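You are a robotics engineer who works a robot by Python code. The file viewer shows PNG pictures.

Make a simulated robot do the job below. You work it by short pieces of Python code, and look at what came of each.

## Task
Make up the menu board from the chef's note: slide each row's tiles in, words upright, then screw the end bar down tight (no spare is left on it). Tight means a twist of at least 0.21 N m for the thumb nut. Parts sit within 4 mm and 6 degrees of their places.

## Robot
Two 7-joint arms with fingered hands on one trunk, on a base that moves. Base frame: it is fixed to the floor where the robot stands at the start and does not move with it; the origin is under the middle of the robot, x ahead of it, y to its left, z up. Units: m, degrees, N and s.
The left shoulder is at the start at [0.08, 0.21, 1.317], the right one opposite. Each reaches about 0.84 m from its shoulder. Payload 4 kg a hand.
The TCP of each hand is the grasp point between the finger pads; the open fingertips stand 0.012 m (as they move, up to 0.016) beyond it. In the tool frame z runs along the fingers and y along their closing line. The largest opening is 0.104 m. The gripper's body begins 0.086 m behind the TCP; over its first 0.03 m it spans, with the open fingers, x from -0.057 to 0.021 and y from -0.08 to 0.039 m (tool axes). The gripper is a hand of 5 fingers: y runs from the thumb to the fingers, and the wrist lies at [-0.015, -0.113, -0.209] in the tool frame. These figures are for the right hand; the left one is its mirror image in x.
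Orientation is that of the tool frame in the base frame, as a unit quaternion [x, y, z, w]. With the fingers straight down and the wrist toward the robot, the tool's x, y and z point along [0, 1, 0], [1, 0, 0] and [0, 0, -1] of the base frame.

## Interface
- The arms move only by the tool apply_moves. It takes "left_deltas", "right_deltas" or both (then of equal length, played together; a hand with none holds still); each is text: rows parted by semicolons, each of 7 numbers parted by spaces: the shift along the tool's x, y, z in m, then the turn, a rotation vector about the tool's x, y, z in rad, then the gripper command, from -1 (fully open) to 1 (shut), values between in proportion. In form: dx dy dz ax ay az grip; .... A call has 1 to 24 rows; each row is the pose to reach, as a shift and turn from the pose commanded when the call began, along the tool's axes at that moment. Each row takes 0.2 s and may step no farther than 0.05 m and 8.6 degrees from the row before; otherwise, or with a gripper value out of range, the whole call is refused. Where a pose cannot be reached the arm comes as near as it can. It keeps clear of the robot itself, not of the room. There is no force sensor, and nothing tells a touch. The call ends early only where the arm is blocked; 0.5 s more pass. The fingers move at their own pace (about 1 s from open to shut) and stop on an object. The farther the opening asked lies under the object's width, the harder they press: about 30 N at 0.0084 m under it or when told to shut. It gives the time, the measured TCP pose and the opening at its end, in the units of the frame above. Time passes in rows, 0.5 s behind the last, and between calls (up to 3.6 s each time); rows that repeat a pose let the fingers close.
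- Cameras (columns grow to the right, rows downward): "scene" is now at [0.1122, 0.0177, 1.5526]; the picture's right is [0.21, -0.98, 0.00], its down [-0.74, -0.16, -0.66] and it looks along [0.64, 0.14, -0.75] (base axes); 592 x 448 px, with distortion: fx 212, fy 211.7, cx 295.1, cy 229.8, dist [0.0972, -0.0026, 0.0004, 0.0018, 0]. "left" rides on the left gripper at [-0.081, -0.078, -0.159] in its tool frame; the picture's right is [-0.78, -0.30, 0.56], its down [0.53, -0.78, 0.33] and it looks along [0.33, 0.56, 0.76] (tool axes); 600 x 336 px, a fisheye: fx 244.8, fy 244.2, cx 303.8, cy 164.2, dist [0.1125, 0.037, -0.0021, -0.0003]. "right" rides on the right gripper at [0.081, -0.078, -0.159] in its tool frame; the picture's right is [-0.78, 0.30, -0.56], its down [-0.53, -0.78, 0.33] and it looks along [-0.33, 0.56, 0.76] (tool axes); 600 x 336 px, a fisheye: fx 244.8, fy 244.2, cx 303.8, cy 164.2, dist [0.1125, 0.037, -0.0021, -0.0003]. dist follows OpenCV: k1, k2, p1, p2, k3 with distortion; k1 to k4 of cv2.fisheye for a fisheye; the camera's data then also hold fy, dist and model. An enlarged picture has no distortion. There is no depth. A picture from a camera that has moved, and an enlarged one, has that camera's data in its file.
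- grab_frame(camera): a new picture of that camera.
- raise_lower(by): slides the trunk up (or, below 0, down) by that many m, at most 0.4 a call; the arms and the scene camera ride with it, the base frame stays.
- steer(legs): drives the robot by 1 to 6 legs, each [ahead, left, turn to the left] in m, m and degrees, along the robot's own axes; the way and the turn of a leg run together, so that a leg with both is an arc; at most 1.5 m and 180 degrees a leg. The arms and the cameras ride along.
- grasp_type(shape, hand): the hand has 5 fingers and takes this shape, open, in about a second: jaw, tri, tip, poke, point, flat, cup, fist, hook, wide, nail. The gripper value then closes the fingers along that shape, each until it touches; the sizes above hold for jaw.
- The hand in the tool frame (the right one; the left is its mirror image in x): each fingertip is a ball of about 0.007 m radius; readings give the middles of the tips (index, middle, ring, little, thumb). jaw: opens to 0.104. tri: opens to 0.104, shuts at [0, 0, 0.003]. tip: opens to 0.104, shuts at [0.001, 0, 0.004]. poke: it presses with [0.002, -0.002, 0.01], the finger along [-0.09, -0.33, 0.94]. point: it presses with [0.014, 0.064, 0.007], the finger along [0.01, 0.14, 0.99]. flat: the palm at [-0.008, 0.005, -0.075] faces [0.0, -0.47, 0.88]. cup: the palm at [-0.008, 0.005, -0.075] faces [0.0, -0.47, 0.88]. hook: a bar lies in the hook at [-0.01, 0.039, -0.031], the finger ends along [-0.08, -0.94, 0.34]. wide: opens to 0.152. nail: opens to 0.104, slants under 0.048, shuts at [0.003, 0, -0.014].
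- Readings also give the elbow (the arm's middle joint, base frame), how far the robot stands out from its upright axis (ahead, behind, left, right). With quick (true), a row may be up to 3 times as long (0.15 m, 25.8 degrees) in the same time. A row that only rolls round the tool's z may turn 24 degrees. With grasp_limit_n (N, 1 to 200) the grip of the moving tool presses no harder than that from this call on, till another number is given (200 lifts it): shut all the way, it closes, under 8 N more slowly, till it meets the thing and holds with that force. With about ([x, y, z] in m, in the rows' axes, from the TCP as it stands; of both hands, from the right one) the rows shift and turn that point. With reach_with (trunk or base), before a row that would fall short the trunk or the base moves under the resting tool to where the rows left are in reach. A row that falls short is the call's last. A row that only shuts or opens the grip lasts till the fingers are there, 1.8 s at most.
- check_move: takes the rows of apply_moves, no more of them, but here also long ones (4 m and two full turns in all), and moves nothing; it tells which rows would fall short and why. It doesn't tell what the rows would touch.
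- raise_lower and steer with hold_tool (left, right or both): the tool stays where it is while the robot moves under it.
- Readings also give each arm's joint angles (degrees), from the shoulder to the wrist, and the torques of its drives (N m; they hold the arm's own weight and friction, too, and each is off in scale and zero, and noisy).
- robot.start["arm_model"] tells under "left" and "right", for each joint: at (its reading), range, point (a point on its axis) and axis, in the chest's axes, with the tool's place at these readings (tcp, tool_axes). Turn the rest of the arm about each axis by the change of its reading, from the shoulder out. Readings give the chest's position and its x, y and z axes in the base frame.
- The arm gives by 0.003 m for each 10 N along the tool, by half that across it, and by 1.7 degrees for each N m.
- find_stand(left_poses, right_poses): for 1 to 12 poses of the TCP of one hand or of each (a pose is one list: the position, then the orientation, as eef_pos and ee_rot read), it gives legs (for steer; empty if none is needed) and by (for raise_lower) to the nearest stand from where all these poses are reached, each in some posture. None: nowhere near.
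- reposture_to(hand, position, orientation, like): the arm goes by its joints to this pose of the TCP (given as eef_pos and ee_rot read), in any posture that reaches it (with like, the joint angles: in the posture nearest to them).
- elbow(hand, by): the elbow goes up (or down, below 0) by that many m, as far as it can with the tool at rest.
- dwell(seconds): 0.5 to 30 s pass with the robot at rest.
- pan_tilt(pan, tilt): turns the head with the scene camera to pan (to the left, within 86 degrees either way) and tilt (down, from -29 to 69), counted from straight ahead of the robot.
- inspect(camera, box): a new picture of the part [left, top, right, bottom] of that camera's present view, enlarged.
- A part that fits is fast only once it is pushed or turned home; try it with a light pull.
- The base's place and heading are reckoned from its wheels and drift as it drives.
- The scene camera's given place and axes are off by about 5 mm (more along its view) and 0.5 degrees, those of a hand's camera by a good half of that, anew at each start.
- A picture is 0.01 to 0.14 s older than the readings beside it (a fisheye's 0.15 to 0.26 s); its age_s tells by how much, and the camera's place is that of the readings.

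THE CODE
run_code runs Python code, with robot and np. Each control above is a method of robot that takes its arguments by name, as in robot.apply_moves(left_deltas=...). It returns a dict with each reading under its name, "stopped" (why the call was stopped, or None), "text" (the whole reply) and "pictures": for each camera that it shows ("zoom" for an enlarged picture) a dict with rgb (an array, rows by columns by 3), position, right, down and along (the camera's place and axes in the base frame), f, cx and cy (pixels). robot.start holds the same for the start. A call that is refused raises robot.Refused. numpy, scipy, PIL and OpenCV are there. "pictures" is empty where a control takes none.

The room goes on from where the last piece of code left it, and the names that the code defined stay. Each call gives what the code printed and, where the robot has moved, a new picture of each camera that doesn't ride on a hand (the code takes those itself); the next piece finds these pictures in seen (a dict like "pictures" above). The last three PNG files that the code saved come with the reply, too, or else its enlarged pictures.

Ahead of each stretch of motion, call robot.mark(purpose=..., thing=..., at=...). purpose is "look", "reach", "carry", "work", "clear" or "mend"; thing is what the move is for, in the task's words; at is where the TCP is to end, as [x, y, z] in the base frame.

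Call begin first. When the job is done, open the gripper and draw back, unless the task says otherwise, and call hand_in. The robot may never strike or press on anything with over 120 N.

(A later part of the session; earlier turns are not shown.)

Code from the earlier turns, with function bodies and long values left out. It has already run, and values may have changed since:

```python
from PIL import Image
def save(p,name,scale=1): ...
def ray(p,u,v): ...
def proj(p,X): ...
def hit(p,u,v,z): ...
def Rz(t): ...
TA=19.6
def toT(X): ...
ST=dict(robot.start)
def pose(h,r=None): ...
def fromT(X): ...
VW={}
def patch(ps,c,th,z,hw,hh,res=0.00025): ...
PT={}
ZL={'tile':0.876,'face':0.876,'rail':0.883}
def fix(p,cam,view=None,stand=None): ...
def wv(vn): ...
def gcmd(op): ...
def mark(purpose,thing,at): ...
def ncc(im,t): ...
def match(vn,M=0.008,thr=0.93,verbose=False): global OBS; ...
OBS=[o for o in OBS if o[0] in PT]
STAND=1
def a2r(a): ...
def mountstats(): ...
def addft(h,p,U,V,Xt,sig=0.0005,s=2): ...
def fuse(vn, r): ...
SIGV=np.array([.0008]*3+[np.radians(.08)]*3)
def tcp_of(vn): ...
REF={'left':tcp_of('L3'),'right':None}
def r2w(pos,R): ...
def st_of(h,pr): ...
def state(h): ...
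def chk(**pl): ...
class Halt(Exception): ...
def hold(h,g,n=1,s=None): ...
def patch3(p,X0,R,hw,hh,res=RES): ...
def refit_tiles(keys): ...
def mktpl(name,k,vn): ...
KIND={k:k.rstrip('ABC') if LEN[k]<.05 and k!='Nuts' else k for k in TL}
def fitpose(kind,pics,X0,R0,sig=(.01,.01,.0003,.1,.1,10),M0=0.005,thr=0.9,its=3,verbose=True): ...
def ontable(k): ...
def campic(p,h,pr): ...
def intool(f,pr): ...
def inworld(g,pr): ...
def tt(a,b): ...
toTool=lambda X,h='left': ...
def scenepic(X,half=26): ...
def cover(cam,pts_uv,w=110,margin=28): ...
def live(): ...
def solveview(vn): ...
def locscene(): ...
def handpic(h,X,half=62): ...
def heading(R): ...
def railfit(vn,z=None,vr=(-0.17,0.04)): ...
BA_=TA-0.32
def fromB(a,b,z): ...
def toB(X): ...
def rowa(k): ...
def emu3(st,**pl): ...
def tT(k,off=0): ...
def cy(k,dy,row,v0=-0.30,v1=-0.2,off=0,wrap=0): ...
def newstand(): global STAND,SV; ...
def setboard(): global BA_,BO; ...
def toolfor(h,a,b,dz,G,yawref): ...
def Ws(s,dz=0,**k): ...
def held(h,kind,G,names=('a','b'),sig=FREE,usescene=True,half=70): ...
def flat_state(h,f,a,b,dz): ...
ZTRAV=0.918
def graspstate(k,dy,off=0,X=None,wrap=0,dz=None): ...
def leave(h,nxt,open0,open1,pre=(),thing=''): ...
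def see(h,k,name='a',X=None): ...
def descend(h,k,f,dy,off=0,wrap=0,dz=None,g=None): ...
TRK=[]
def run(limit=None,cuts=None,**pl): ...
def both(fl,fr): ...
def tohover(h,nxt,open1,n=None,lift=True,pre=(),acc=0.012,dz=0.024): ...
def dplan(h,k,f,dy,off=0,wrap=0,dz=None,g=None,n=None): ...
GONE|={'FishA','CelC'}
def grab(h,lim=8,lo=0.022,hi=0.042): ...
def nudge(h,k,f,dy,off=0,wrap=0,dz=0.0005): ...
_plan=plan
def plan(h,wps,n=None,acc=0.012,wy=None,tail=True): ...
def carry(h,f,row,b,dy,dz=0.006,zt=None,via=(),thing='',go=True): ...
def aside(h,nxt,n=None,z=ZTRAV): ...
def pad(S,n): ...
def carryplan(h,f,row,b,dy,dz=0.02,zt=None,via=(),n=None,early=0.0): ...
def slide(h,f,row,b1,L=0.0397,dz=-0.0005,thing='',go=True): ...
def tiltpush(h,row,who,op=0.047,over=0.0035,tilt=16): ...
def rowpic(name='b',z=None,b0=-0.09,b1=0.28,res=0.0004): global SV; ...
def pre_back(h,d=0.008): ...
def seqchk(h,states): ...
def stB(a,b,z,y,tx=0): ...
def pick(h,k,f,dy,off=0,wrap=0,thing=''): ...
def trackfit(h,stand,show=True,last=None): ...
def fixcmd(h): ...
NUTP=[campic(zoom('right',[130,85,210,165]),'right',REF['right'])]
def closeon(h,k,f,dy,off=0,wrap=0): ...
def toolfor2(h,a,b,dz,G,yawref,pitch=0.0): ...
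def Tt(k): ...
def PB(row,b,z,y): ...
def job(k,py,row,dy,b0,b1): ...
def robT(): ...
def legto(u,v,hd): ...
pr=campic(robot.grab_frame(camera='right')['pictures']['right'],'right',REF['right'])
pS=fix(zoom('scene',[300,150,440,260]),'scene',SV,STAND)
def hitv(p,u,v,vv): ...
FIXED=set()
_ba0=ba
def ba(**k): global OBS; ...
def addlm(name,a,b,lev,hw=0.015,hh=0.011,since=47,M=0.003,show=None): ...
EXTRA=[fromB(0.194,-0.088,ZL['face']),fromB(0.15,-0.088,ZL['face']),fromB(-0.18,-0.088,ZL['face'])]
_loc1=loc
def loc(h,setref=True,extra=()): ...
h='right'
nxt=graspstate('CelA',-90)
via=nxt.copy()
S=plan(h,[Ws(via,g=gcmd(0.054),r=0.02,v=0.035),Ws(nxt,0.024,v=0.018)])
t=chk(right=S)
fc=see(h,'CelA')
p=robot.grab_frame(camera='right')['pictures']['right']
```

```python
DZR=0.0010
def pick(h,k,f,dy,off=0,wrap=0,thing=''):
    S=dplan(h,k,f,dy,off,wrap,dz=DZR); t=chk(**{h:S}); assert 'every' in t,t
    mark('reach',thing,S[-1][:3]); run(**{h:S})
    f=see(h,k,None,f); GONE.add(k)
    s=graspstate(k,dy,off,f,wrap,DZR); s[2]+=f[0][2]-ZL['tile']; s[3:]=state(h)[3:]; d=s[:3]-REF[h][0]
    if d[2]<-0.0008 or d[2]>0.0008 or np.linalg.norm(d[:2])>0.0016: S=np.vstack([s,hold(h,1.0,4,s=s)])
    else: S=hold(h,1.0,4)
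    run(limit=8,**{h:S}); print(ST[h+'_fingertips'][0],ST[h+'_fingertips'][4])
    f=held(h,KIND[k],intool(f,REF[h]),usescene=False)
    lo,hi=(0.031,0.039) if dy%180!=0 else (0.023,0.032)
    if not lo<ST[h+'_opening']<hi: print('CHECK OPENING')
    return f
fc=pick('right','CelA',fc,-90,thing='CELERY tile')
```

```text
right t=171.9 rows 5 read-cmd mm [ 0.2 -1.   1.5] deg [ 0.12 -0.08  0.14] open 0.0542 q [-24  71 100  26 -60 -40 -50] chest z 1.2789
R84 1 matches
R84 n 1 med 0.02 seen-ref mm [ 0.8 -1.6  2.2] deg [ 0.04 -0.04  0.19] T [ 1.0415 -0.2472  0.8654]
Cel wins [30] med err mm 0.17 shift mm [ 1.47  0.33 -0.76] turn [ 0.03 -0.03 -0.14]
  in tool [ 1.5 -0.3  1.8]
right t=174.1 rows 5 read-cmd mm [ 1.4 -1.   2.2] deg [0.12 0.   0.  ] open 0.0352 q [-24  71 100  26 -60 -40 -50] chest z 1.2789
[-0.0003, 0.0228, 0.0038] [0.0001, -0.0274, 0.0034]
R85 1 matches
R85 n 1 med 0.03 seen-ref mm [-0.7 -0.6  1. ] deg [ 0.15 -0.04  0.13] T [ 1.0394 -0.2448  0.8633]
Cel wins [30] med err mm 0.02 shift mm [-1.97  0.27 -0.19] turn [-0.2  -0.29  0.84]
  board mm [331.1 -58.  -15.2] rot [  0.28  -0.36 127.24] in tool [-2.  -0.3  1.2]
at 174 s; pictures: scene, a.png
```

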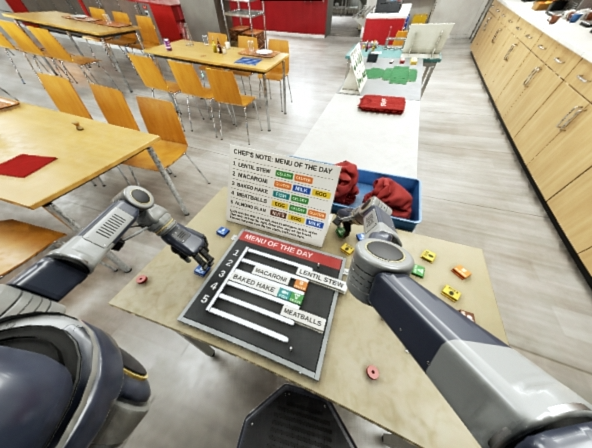

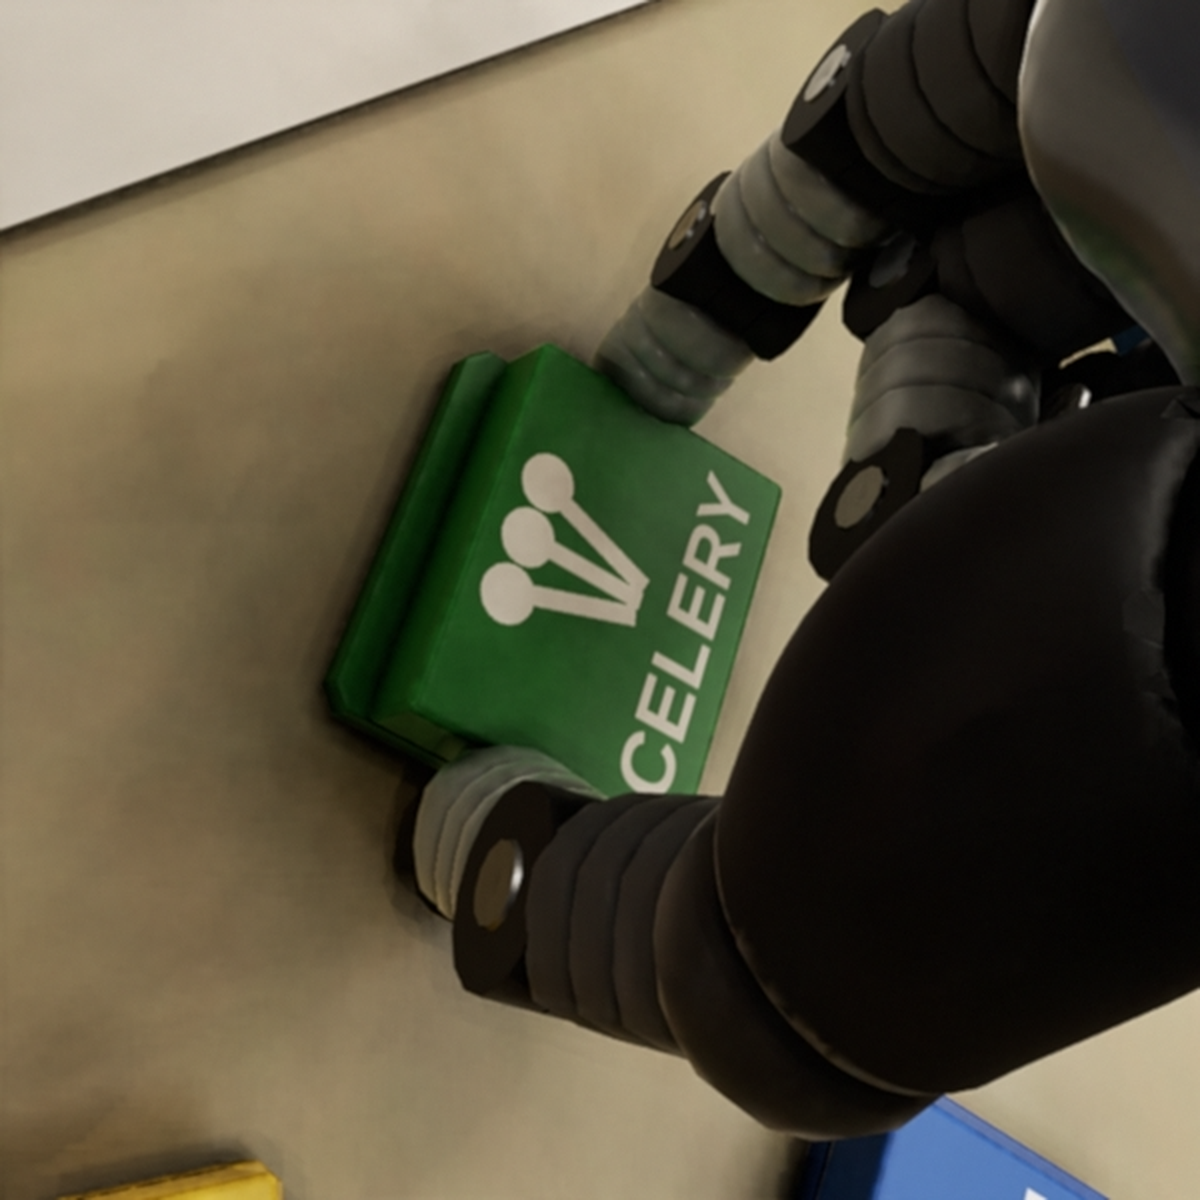

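```python
h='right'
def carry(h,k,f,row,b,dy,thing,dz=0.016,via=(),zt=None,go=True):
    REF[h]=(REF[h][0],fixcmd(h)[1])
    G,S=carryplan(h,f,row,b,dy,dz=dz,via=via,zt=zt); t=chk(**{h:S}); print(len(S),t)
    if not go: return S
    assert 'every' in t
    mark('carry',thing,S[-1][:3]); run(cuts=[0,3,len(S)] if len(S)>24 else None,**{h:S})
    f=held(h,KIND[k],G,usescene=False); print(ST[h+'_opening'])
    save(robot.grab_frame(camera=h)['pictures'][h],'b.png',2); return f
fc=carry(h,'CelA',fc,1,-0.168,-90,'CELERY tile')
```

```text
21 every row is in reach
right t=178.5 rows 21 read-cmd mm [-0.3 -2.7  1.6] deg [ 0.04 -0.03 -0.4 ] open 0.035 q [ -68   68   98   72 -108  -80   98] chest z 1.2802
R86 5 matches
R86 n 3 med 0.54 seen-ref mm [-0.3 -0.5  7.4] deg [ 0.68 -0.32 -0.4 ] T [ 0.8031 -0.3557  0.9014]
Cel wins [30] med err mm 0.02 shift mm [ 0.61 -0.05  0.28] turn [ 0.11 -0.75 -0.89]
  board mm [  92.2 -168.4   23.7] rot [-0.21 -0.35 -0.21] in tool [-1.4 -0.2  1.4]
0.035
at 178 s; pictures: scene, a.png, b.png
```

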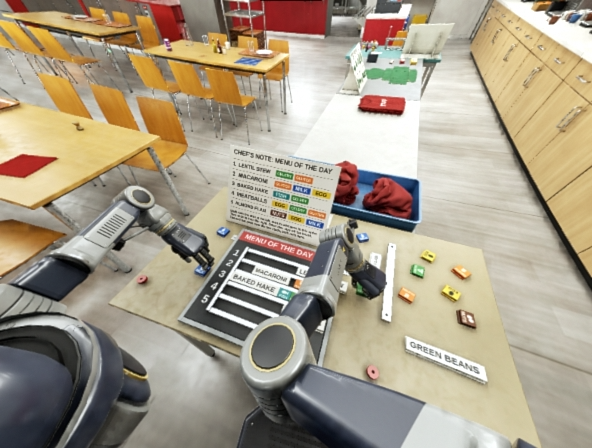

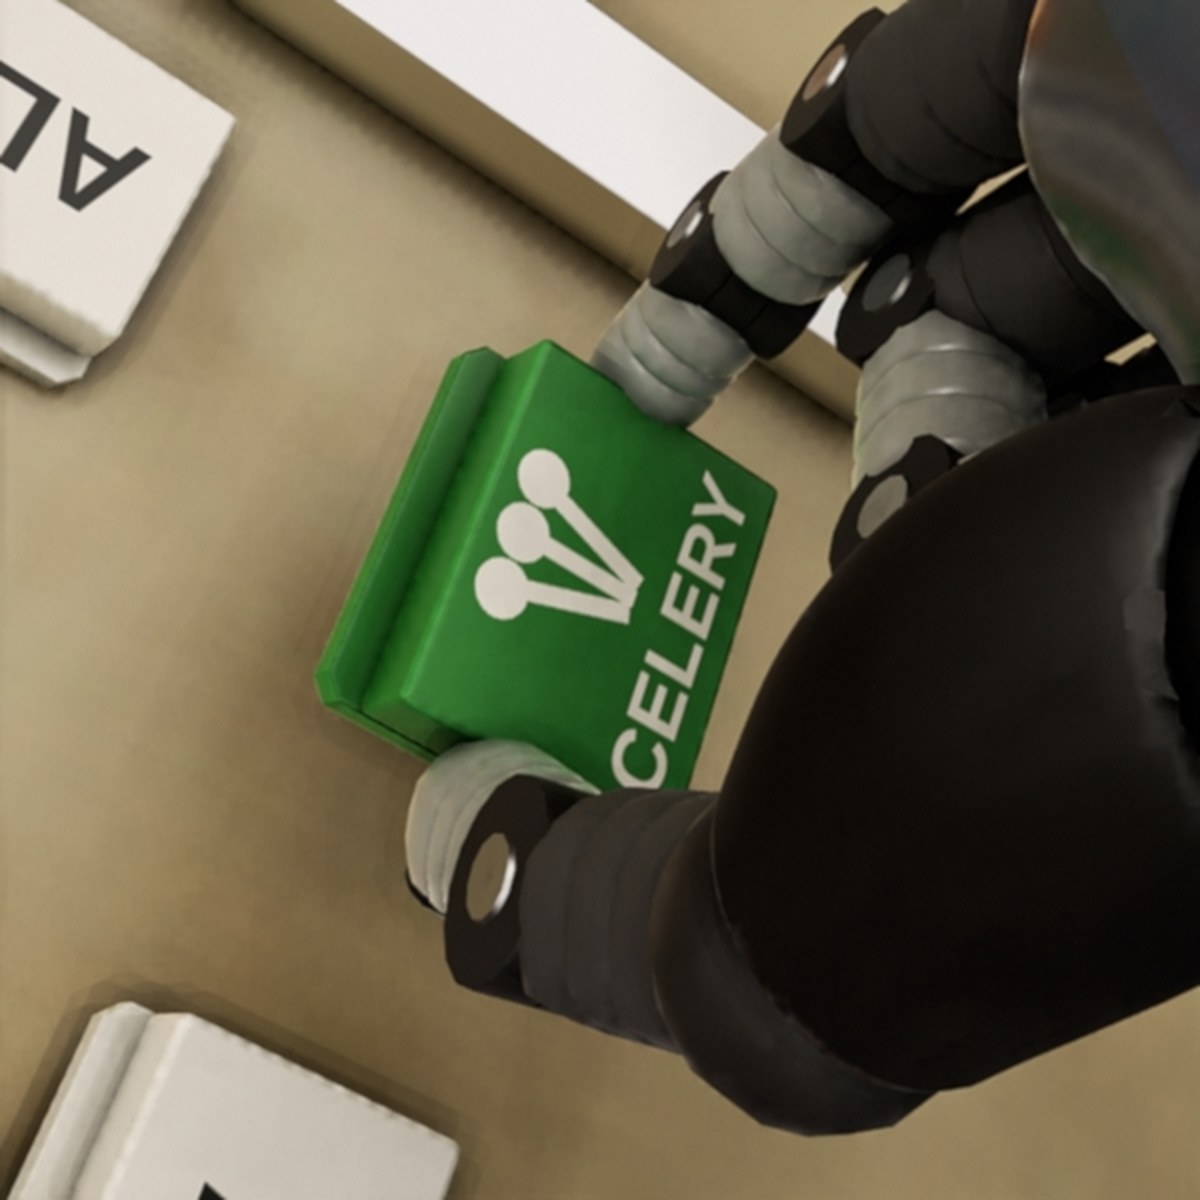

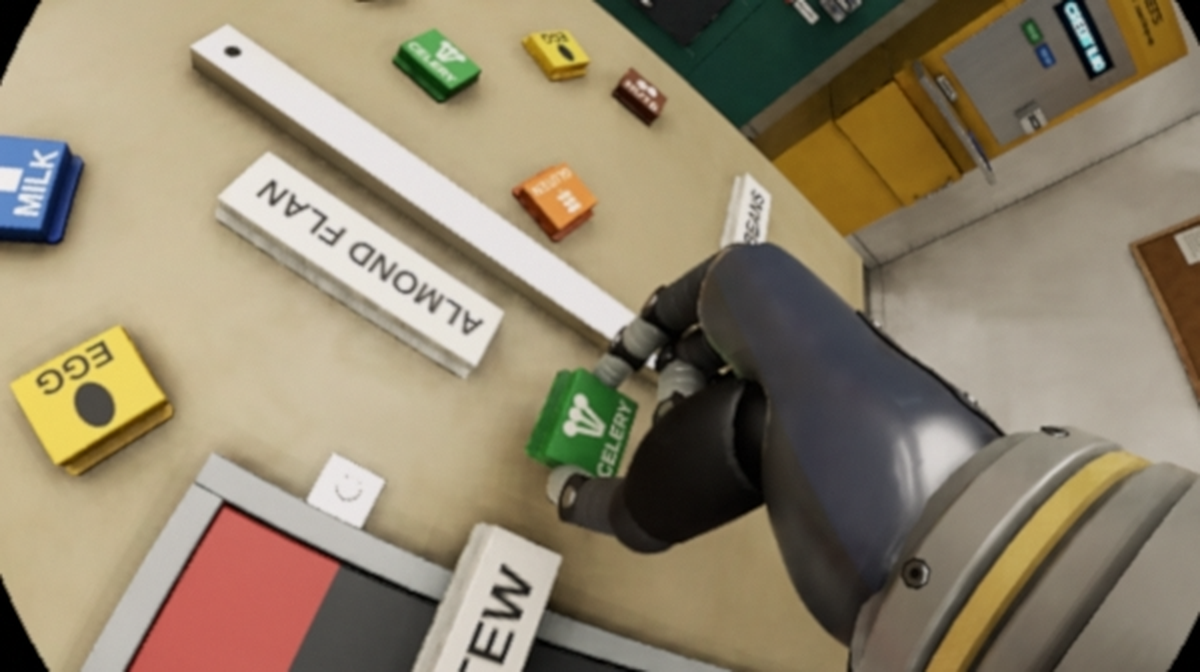

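```python
for i in range(3):
    fr=robot.grab_frame(camera='right')['pictures']['right']; print({k:fr[k] for k in fr if 'age' in k})
    vn=loc('right',setref=False); print([o[0] for o in OBS if o[1]==vn],[p.get('age_s') for p in VW[vn]['ps']])
print(toT(r2w(*pose('right'))[0]))
match(vn,verbose=True)
```

```text
{'age_s': 0.252}
R87 5 matches
R87 n 3 med 0.54 seen-ref mm [ 0. -0. -0.] deg [ 0. -0.  0.] T [ 0.8031 -0.3557  0.9014]
['Flan-1', 'CelB', 'GluB'] [0.252, 0.252, 0.252, 0.252, 0.252, 0.252, 0.252, 0.252, 0.252]
{'age_s': 0.252}
R88 5 matches
R88 n 3 med 0.54 seen-ref mm [0. 0. 0.] deg [-0.  0. -0.] T [ 0.8031 -0.3557  0.9014]
['Flan-1', 'CelB', 'GluB'] [0.252, 0.252, 0.252, 0.252, 0.252, 0.252, 0.252, 0.252, 0.252]
{'age_s': 0.252}
R89 5 matches
R89 n 3 med 0.54 seen-ref mm [0. 0. 0.] deg [-0.  0. -0.] T [ 0.8031 -0.3557  0.9014]
['Flan-1', 'CelB', 'GluB'] [0.252, 0.252, 0.252, 0.252, 0.252, 0.252, 0.252, 0.252, 0.252]
[ 0.8024 -0.3578  0.8956]
EggA 0.98 -1.2 0.4; Nuts 0.99 -1.0 -0.5; Beans-1 1.0 -0.5 0.9; Flan-1 0.99 -0.3 -0.4; Flan1 0.99 -0.1 -0.5; CelB 0.98 -0.2 -0.6; EggC 1.0 1.0 -0.5; GluB 0.98 0.1 -0.4; R89 8 matches
at 178 s; pictures: 1537_zoom.png, 1538_zoom.png, 1539_zoom.png
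```

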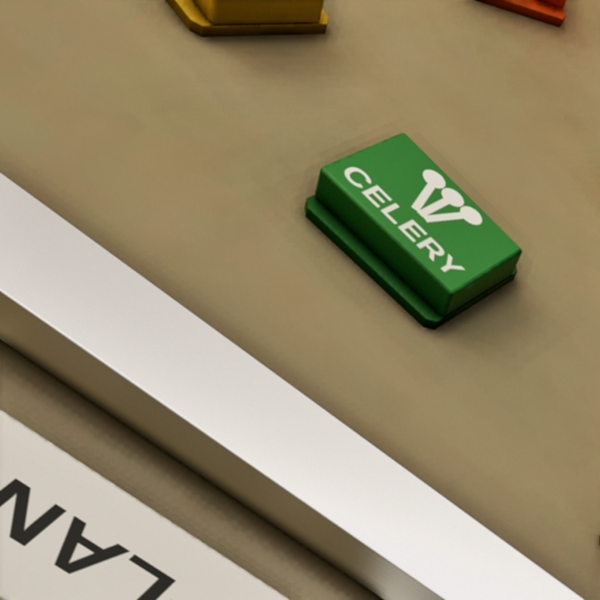

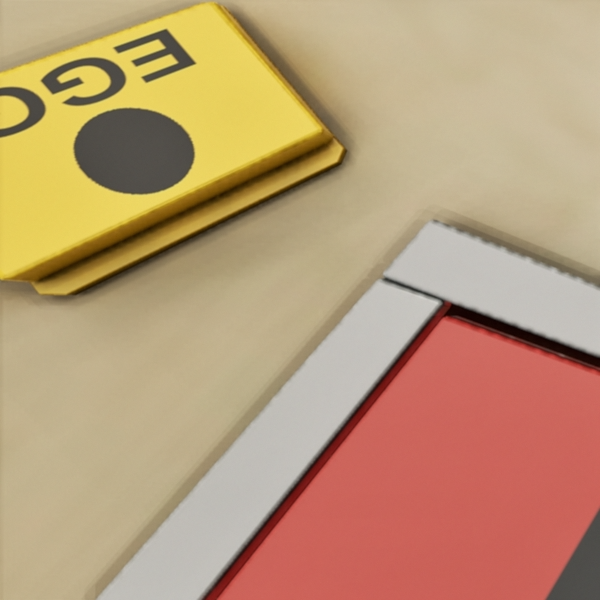

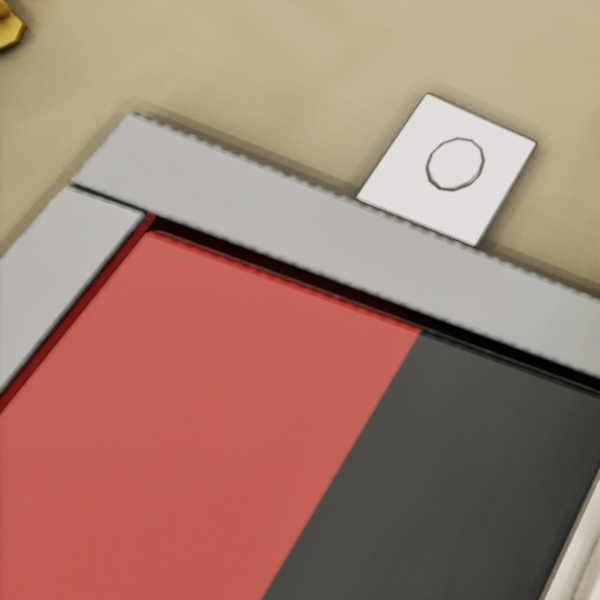

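```python
h='right'
G=intool(fc,REF[h])
TRK[:]=[t for t in TRK if t[4] not in ('R86','R87','R88','R89')]; OBS[:]=[o for o in OBS if o[1] not in ('R86','R87','R88','R89')]
def plan(h,wps,n=None,acc=0.012,wy=None,tail=True):
    S=_plan(h,wps,n-2 if (n and tail) else n,acc,wy)
    if not tail: return S
    prev=S[-2] if len(S)>1 else state(h); a=S[-1]+(prev-S[-1])*0.16; a[6]=S[-1][6]; b=S[-1]+(prev-S[-1])*0.03; b[6]=S[-1][6]
    return np.vstack([S[:-1],a,b,S[-1]])
pt=trackfit(h,STAND,True); print(toT(pt[0]),st_of(h,pt)[3:6],'read',toT(r2w(*pose(h))[0]),st_of(h,r2w(*pose(h)))[3:6])
```

```text
R80 at [197. -96. 935.] err B mm [ 0.  -0.7 -0.5] deg [0.1  0.14 0.03]
R81 at [197. -96. 935.] err B mm [ 0.  -0.7 -0.4] deg [0.09 0.14 0.03]
R82 at [197. -96. 935.] err B mm [ 0.  -0.7 -0.4] deg [0.09 0.14 0.03]
R83 at [331. -55. 888.] err B mm [-0.   0.7  0.4] deg [-0.16 -0.07 -0.14]
R84 at [331. -57. 863.] err B mm [-0.   0.7  0.4] deg [-0.16 -0.07 -0.14]
R85 at [330. -56. 862.] err B mm [-0.   0.7  0.4] deg [-0.16 -0.07 -0.14]
[ 0.8036 -0.356   0.8936] [-71.2413   0.1257  -0.1641] read [ 0.8024 -0.3578  0.8956] [-71.1985   0.0922  -0.5655]
at 178 s; pictures: none, as the robot has not moved
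```

```python
h='right'
REF[h]=pt; fc=inworld(G,REF[h])
def shove(h,f,row,thing,b1=-0.031,kind=None):
    b0=toB(f[0])[1]; a=rowa(row); G=intool(f,REF[h])
    S=plan(h,[Ws(flat_state(h,f,a,b0+0.003,0.003),r=0.005,v=0.01),Ws(flat_state(h,f,a,b1-0.02,0.0026),r=0.005,v=0.018),Ws(flat_state(h,f,a,b1,0.002),v=0.010)],acc=0.008)
    t=chk(**{h:S}); print(len(S),t); assert 'every' in t
    mark('work',thing,S[-1][:3]); run(**{h:S}); f=held(h,kind,G,usescene=False); return f
fc=shove(h,fc,1,'CELERY tile',kind='Cel')
save(robot.grab_frame(camera=h)['pictures'][h],'b.png',2)
```

```text
14 every row is in reach
right t=181.3 rows 14 read-cmd mm [-0.2  0.2  2.1] deg [-0.04 -0.03 -0.4 ] open 0.0344 q [ -62   70   92   40 -110  -92  122] chest z 1.28
R90 10 matches
R90 n 10 med 0.11 seen-ref mm [-1.  -0.1  1.7] deg [-0.07 -0.06 -0.31] T [ 0.8026 -0.218   0.8814]
Cel wins [30] med err mm 0.02 shift mm [-0.23 -0.22 -0.06] turn [0.13 0.16 0.6 ]
  board mm [ 90.8 -30.9   3.6] rot [ 0.18 -0.28  0.54] in tool [-1.6 -0.   1.5]
at 181 s; pictures: scene, a.png, b.png
```

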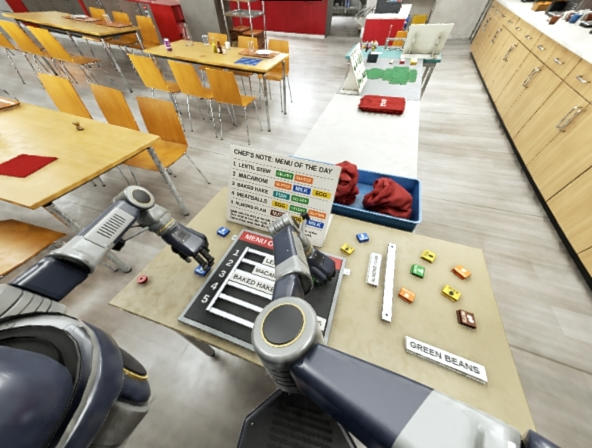

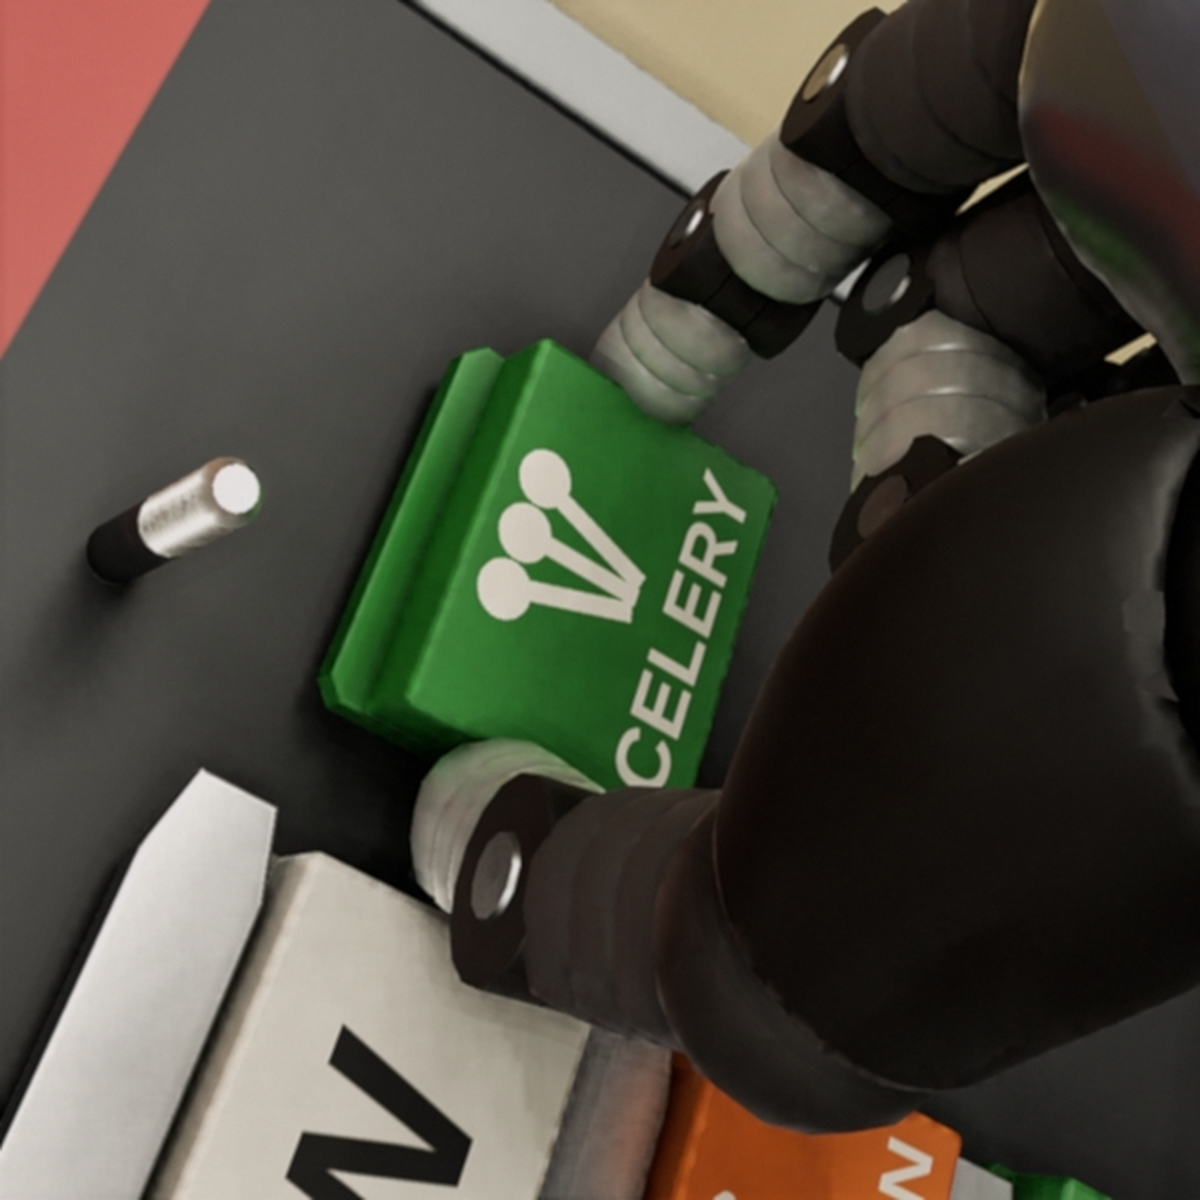

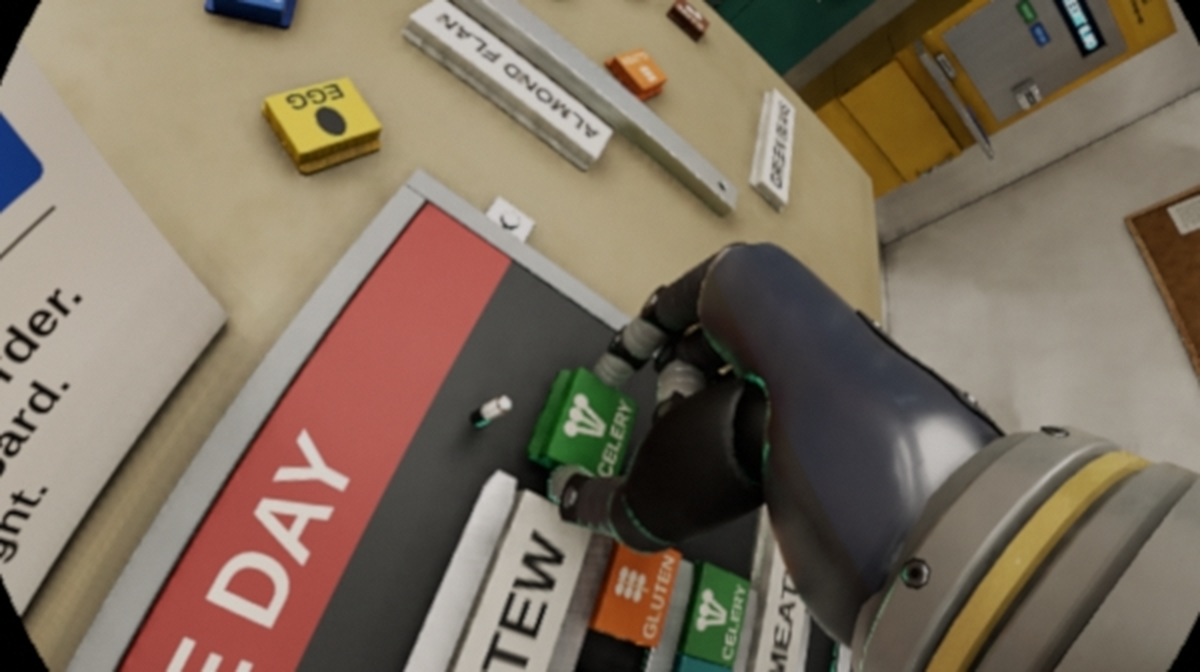

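```python
h='right'
G=slide(h,fc,1,0.012,dz=-0.0003,thing='CELERY tile')
fc=held(h,'Cel',G,usescene=False); print(ST['right_opening'],ST['right_joint torques'])
nxt=graspstate('GluA',90); print(nxt[3]-TA)
S=leave(h,nxt,0.047,0.054); t=chk(right=S); print(len(S),t)
print(seqchk(h,[up_ for up_ in (np.r_[nxt[:2],ZTRAV,nxt[3:]],nxt)]))
```

```text
8 every row is in reach
right t=183.1 rows 8 read-cmd mm [ 0.3 -1.1 -0.7] deg [ 0.12 -0.01  0.13] open 0.0343 q [ -54   71   90   19 -110  -98  134] chest z 1.28
R91 8 matches
R91 n 8 med 0.07 seen-ref mm [-0.6 -1.  -0. ] deg [ 0.01 -0.03 -0.07] T [ 0.8032 -0.1759  0.8775]
Cel wins [30] med err mm 0.02 shift mm [-0.   -0.03  0.01] turn [-0.01  0.24  0.09]
  board mm [91.2 11.2 -0.3] rot [0.13 0.03 0.1 ] in tool [-1.6  0.   1.5]
0.0343 [0.7, 16.89, -1.09, -0.56, -0.47, -0.56, 0.03]
47.95887196402304
25 every row is in reach
every row is in reach
at 183 s; pictures: scene, a.png
```

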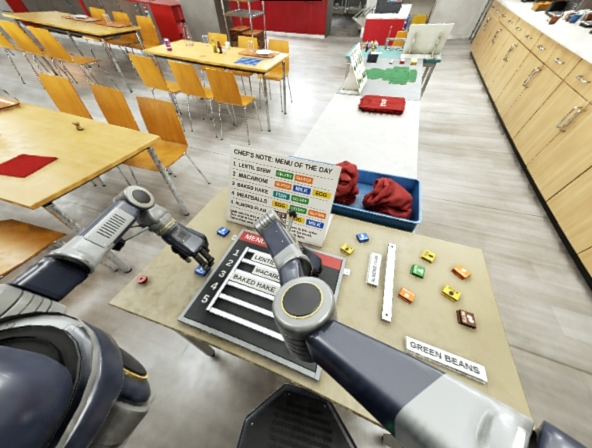

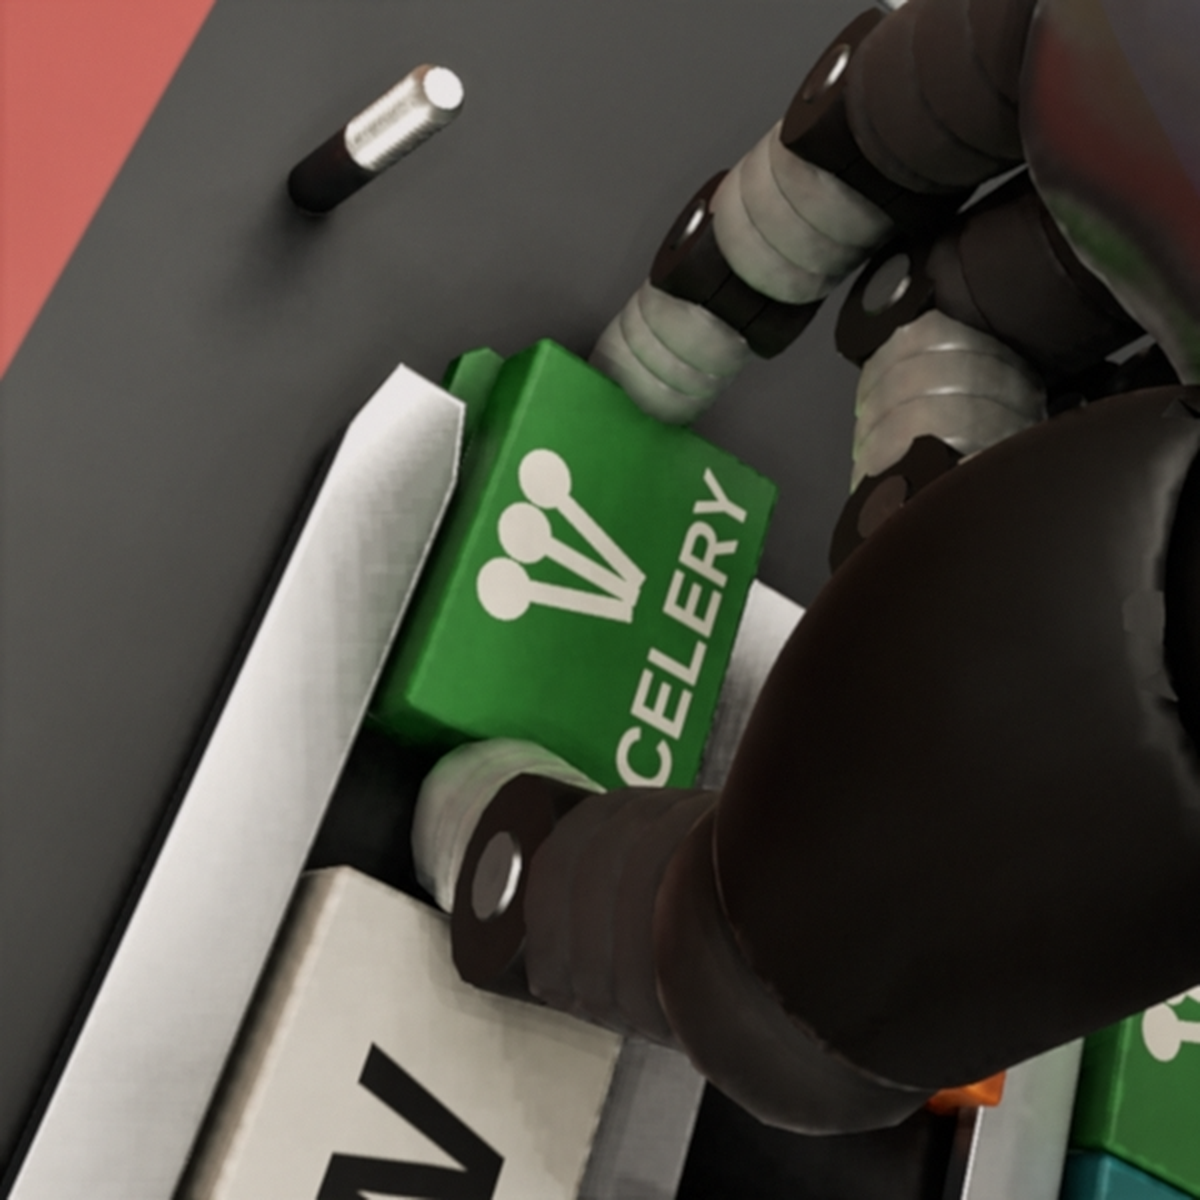

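```python
h='right'
def goto(h,k,dy,thing,off=0,open0=0.047,open1=0.054,pre=(),wrap=0,rows=None):
    REF[h]=(REF[h][0],fixcmd(h)[1])
    nxt=graspstate(k,dy,off,wrap=wrap)
    S=leave(h,nxt,open0,open1,pre=pre) if open0 else tohover(h,nxt,open1,pre=pre)
    t=chk(**{h:S}); print(len(S),t); assert 'every' in t
    mark('reach',thing,nxt[:3]); run(cuts=[0,max(1,len(S)-24),len(S)] if len(S)>24 else None,**{h:S})
    f=see(h,k); save(robot.grab_frame(camera=h)['pictures'][h],'b.png',2); return f
fg=goto(h,'GluA',90,'GLUTEN tile')
```

```text
25 every row is in reach
right t=190.4 rows 25 read-cmd mm [2.3 0.7 0.2] deg [-0.02 -0.04  0.36] open 0.053 q [ 22  68  77  24 -31 -76 -96] chest z 1.2784
R92 11 matches
R92 n 11 med 0.08 seen-ref mm [0.7 0.3 0.8] deg [-0.06  0.06  0.31] T [ 1.002  -0.6494  0.8874]
Glu wins [29] med err mm 0.01 shift mm [ 0.81 -0.42 -0.01] turn [-0.    0.    0.33]
  in tool [-0.4 -0.9 25.1]
at 190 s; pictures: scene, a.png, b.png
```

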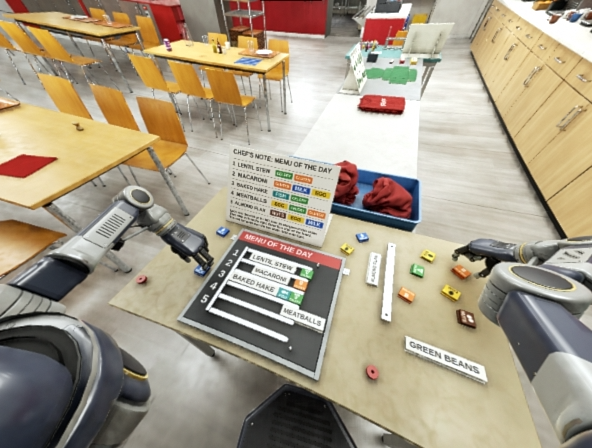

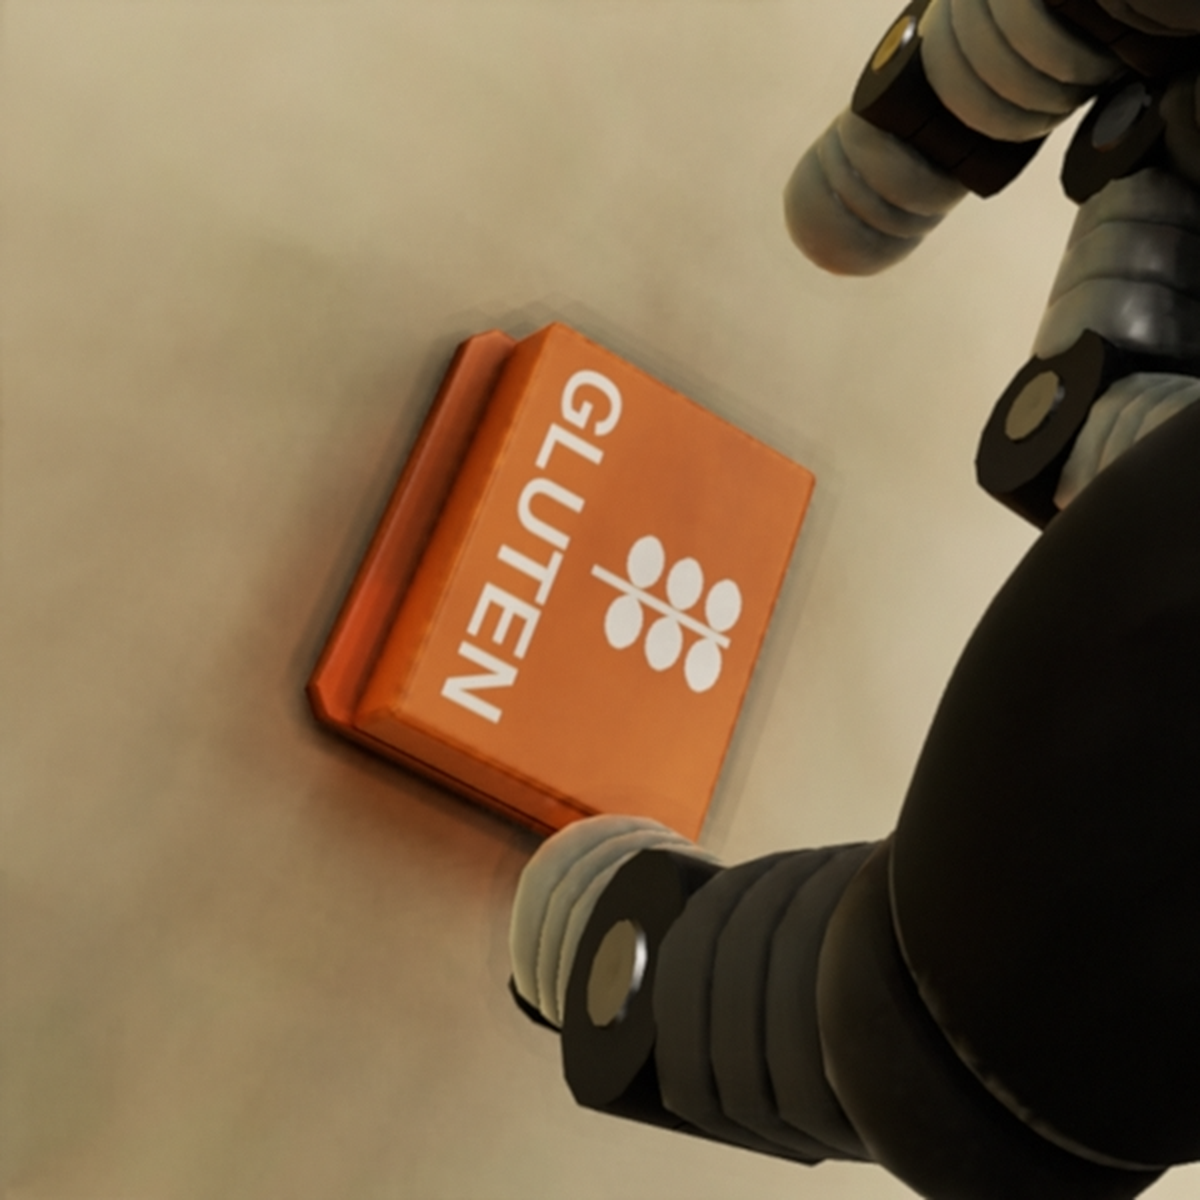

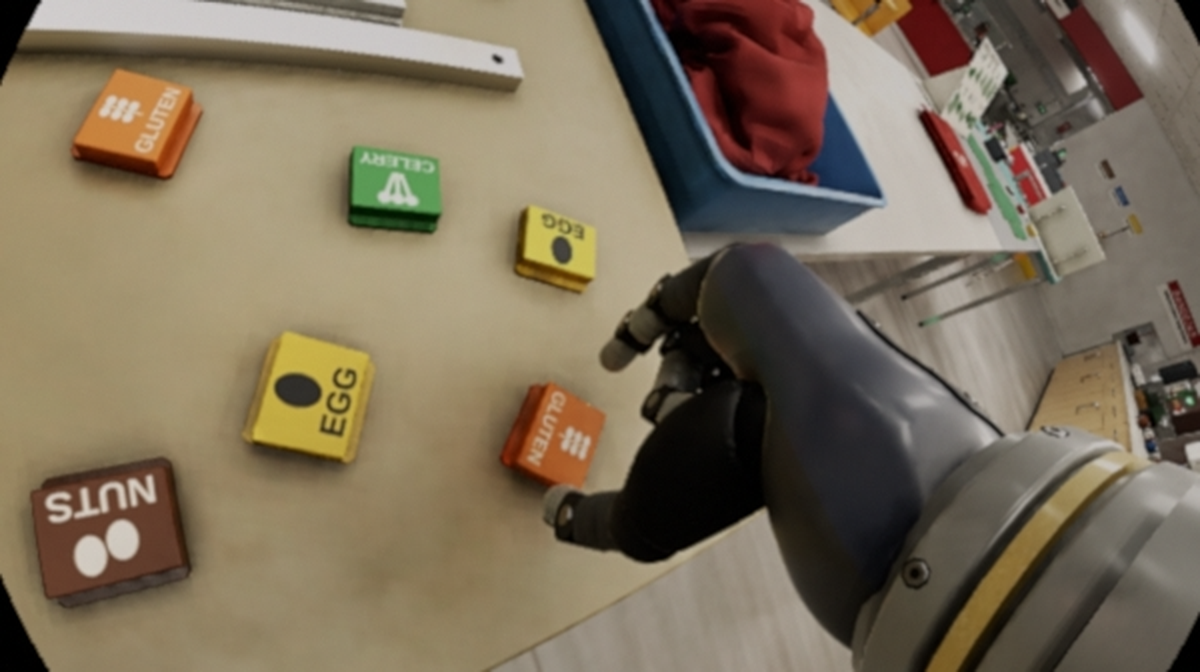

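```python
SV=locscene()
BARP={}
BARP['S_near']=fix(scenepic(fromT([0.77,-0.435,0.864]),16),'scene',SV,STAND); BARP['S_far']=fix(scenepic(fromT([1.03,-0.435,0.864]),14),'scene',SV,STAND)
BARP['R_far']=handpic('right',fromT([1.03,-0.435,0.864]),28)
NUTP.append(fix(scenepic(fromT([0.606,-0.406,0.86]),12),'scene',SV,STAND)); NUTL=[fix(scenepic(fromT([0.61,0.332,0.86]),10),'scene',SV,STAND)]
im=Image.new('RGB',(1200,1050))
for i,(k,p) in enumerate(list(BARP.items())): im.paste(Image.fromarray(p['rgb']),((i%2)*600,(i//2)*450))
im.paste(Image.fromarray(NUTL[0]['rgb']),(600,450))
im.save('b.png')
fg=pick('right','GluA',fg,90,thing='GLUTEN tile')
```

```text
S93 28 matches
S93 0.13230974084232847 [-0.      0.0011  0.      0.001  -0.0007  0.0006]
right t=191.7 rows 6 read-cmd mm [ 0.7  1.4 -1.6] deg [ 0.24  0.07 -0.25] open 0.053 q [ 25  67  76  18 -31 -72 -97] chest z 1.2784
R94 8 matches
R94 n 8 med 0.10 seen-ref mm [ 0.6 -0.4  0.4] deg [ 0.12 -0.07 -0.27] T [ 1.002  -0.6508  0.8637]
Glu wins [29] med err mm 0.02 shift mm [-0.12 -0.04  0.06] turn [-0.   -0.   -0.03]
  in tool [0.8 0.1 1.4]
right t=193.4 rows 4 read-cmd mm [ 0.3  2.  -2.2] deg [ 0.12 -0.   -0.07] open 0.034 q [ 26  67  76  17 -31 -72 -97] chest z 1.2784
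[0.0005, 0.0242, 0.0041] [-0.0008, -0.0262, 0.0027]
R95 8 matches
R95 n 8 med 0.09 seen-ref mm [ 0.8  0.4 -1.2] deg [-0.05 -0.07 -0.06] T [ 1.0029 -0.6507  0.8625]
Glu wins [29] med err mm 0.02 shift mm [-0.82  0.42  1.6 ] turn [-0.37  0.13  1.02]
  board mm [ 294.  -461.2  -13.6] rot [ -0.26   0.18 -40.49] in tool [ 1.6  0.5 -0.2]
at 193 s; pictures: scene, b.png, a.png
```

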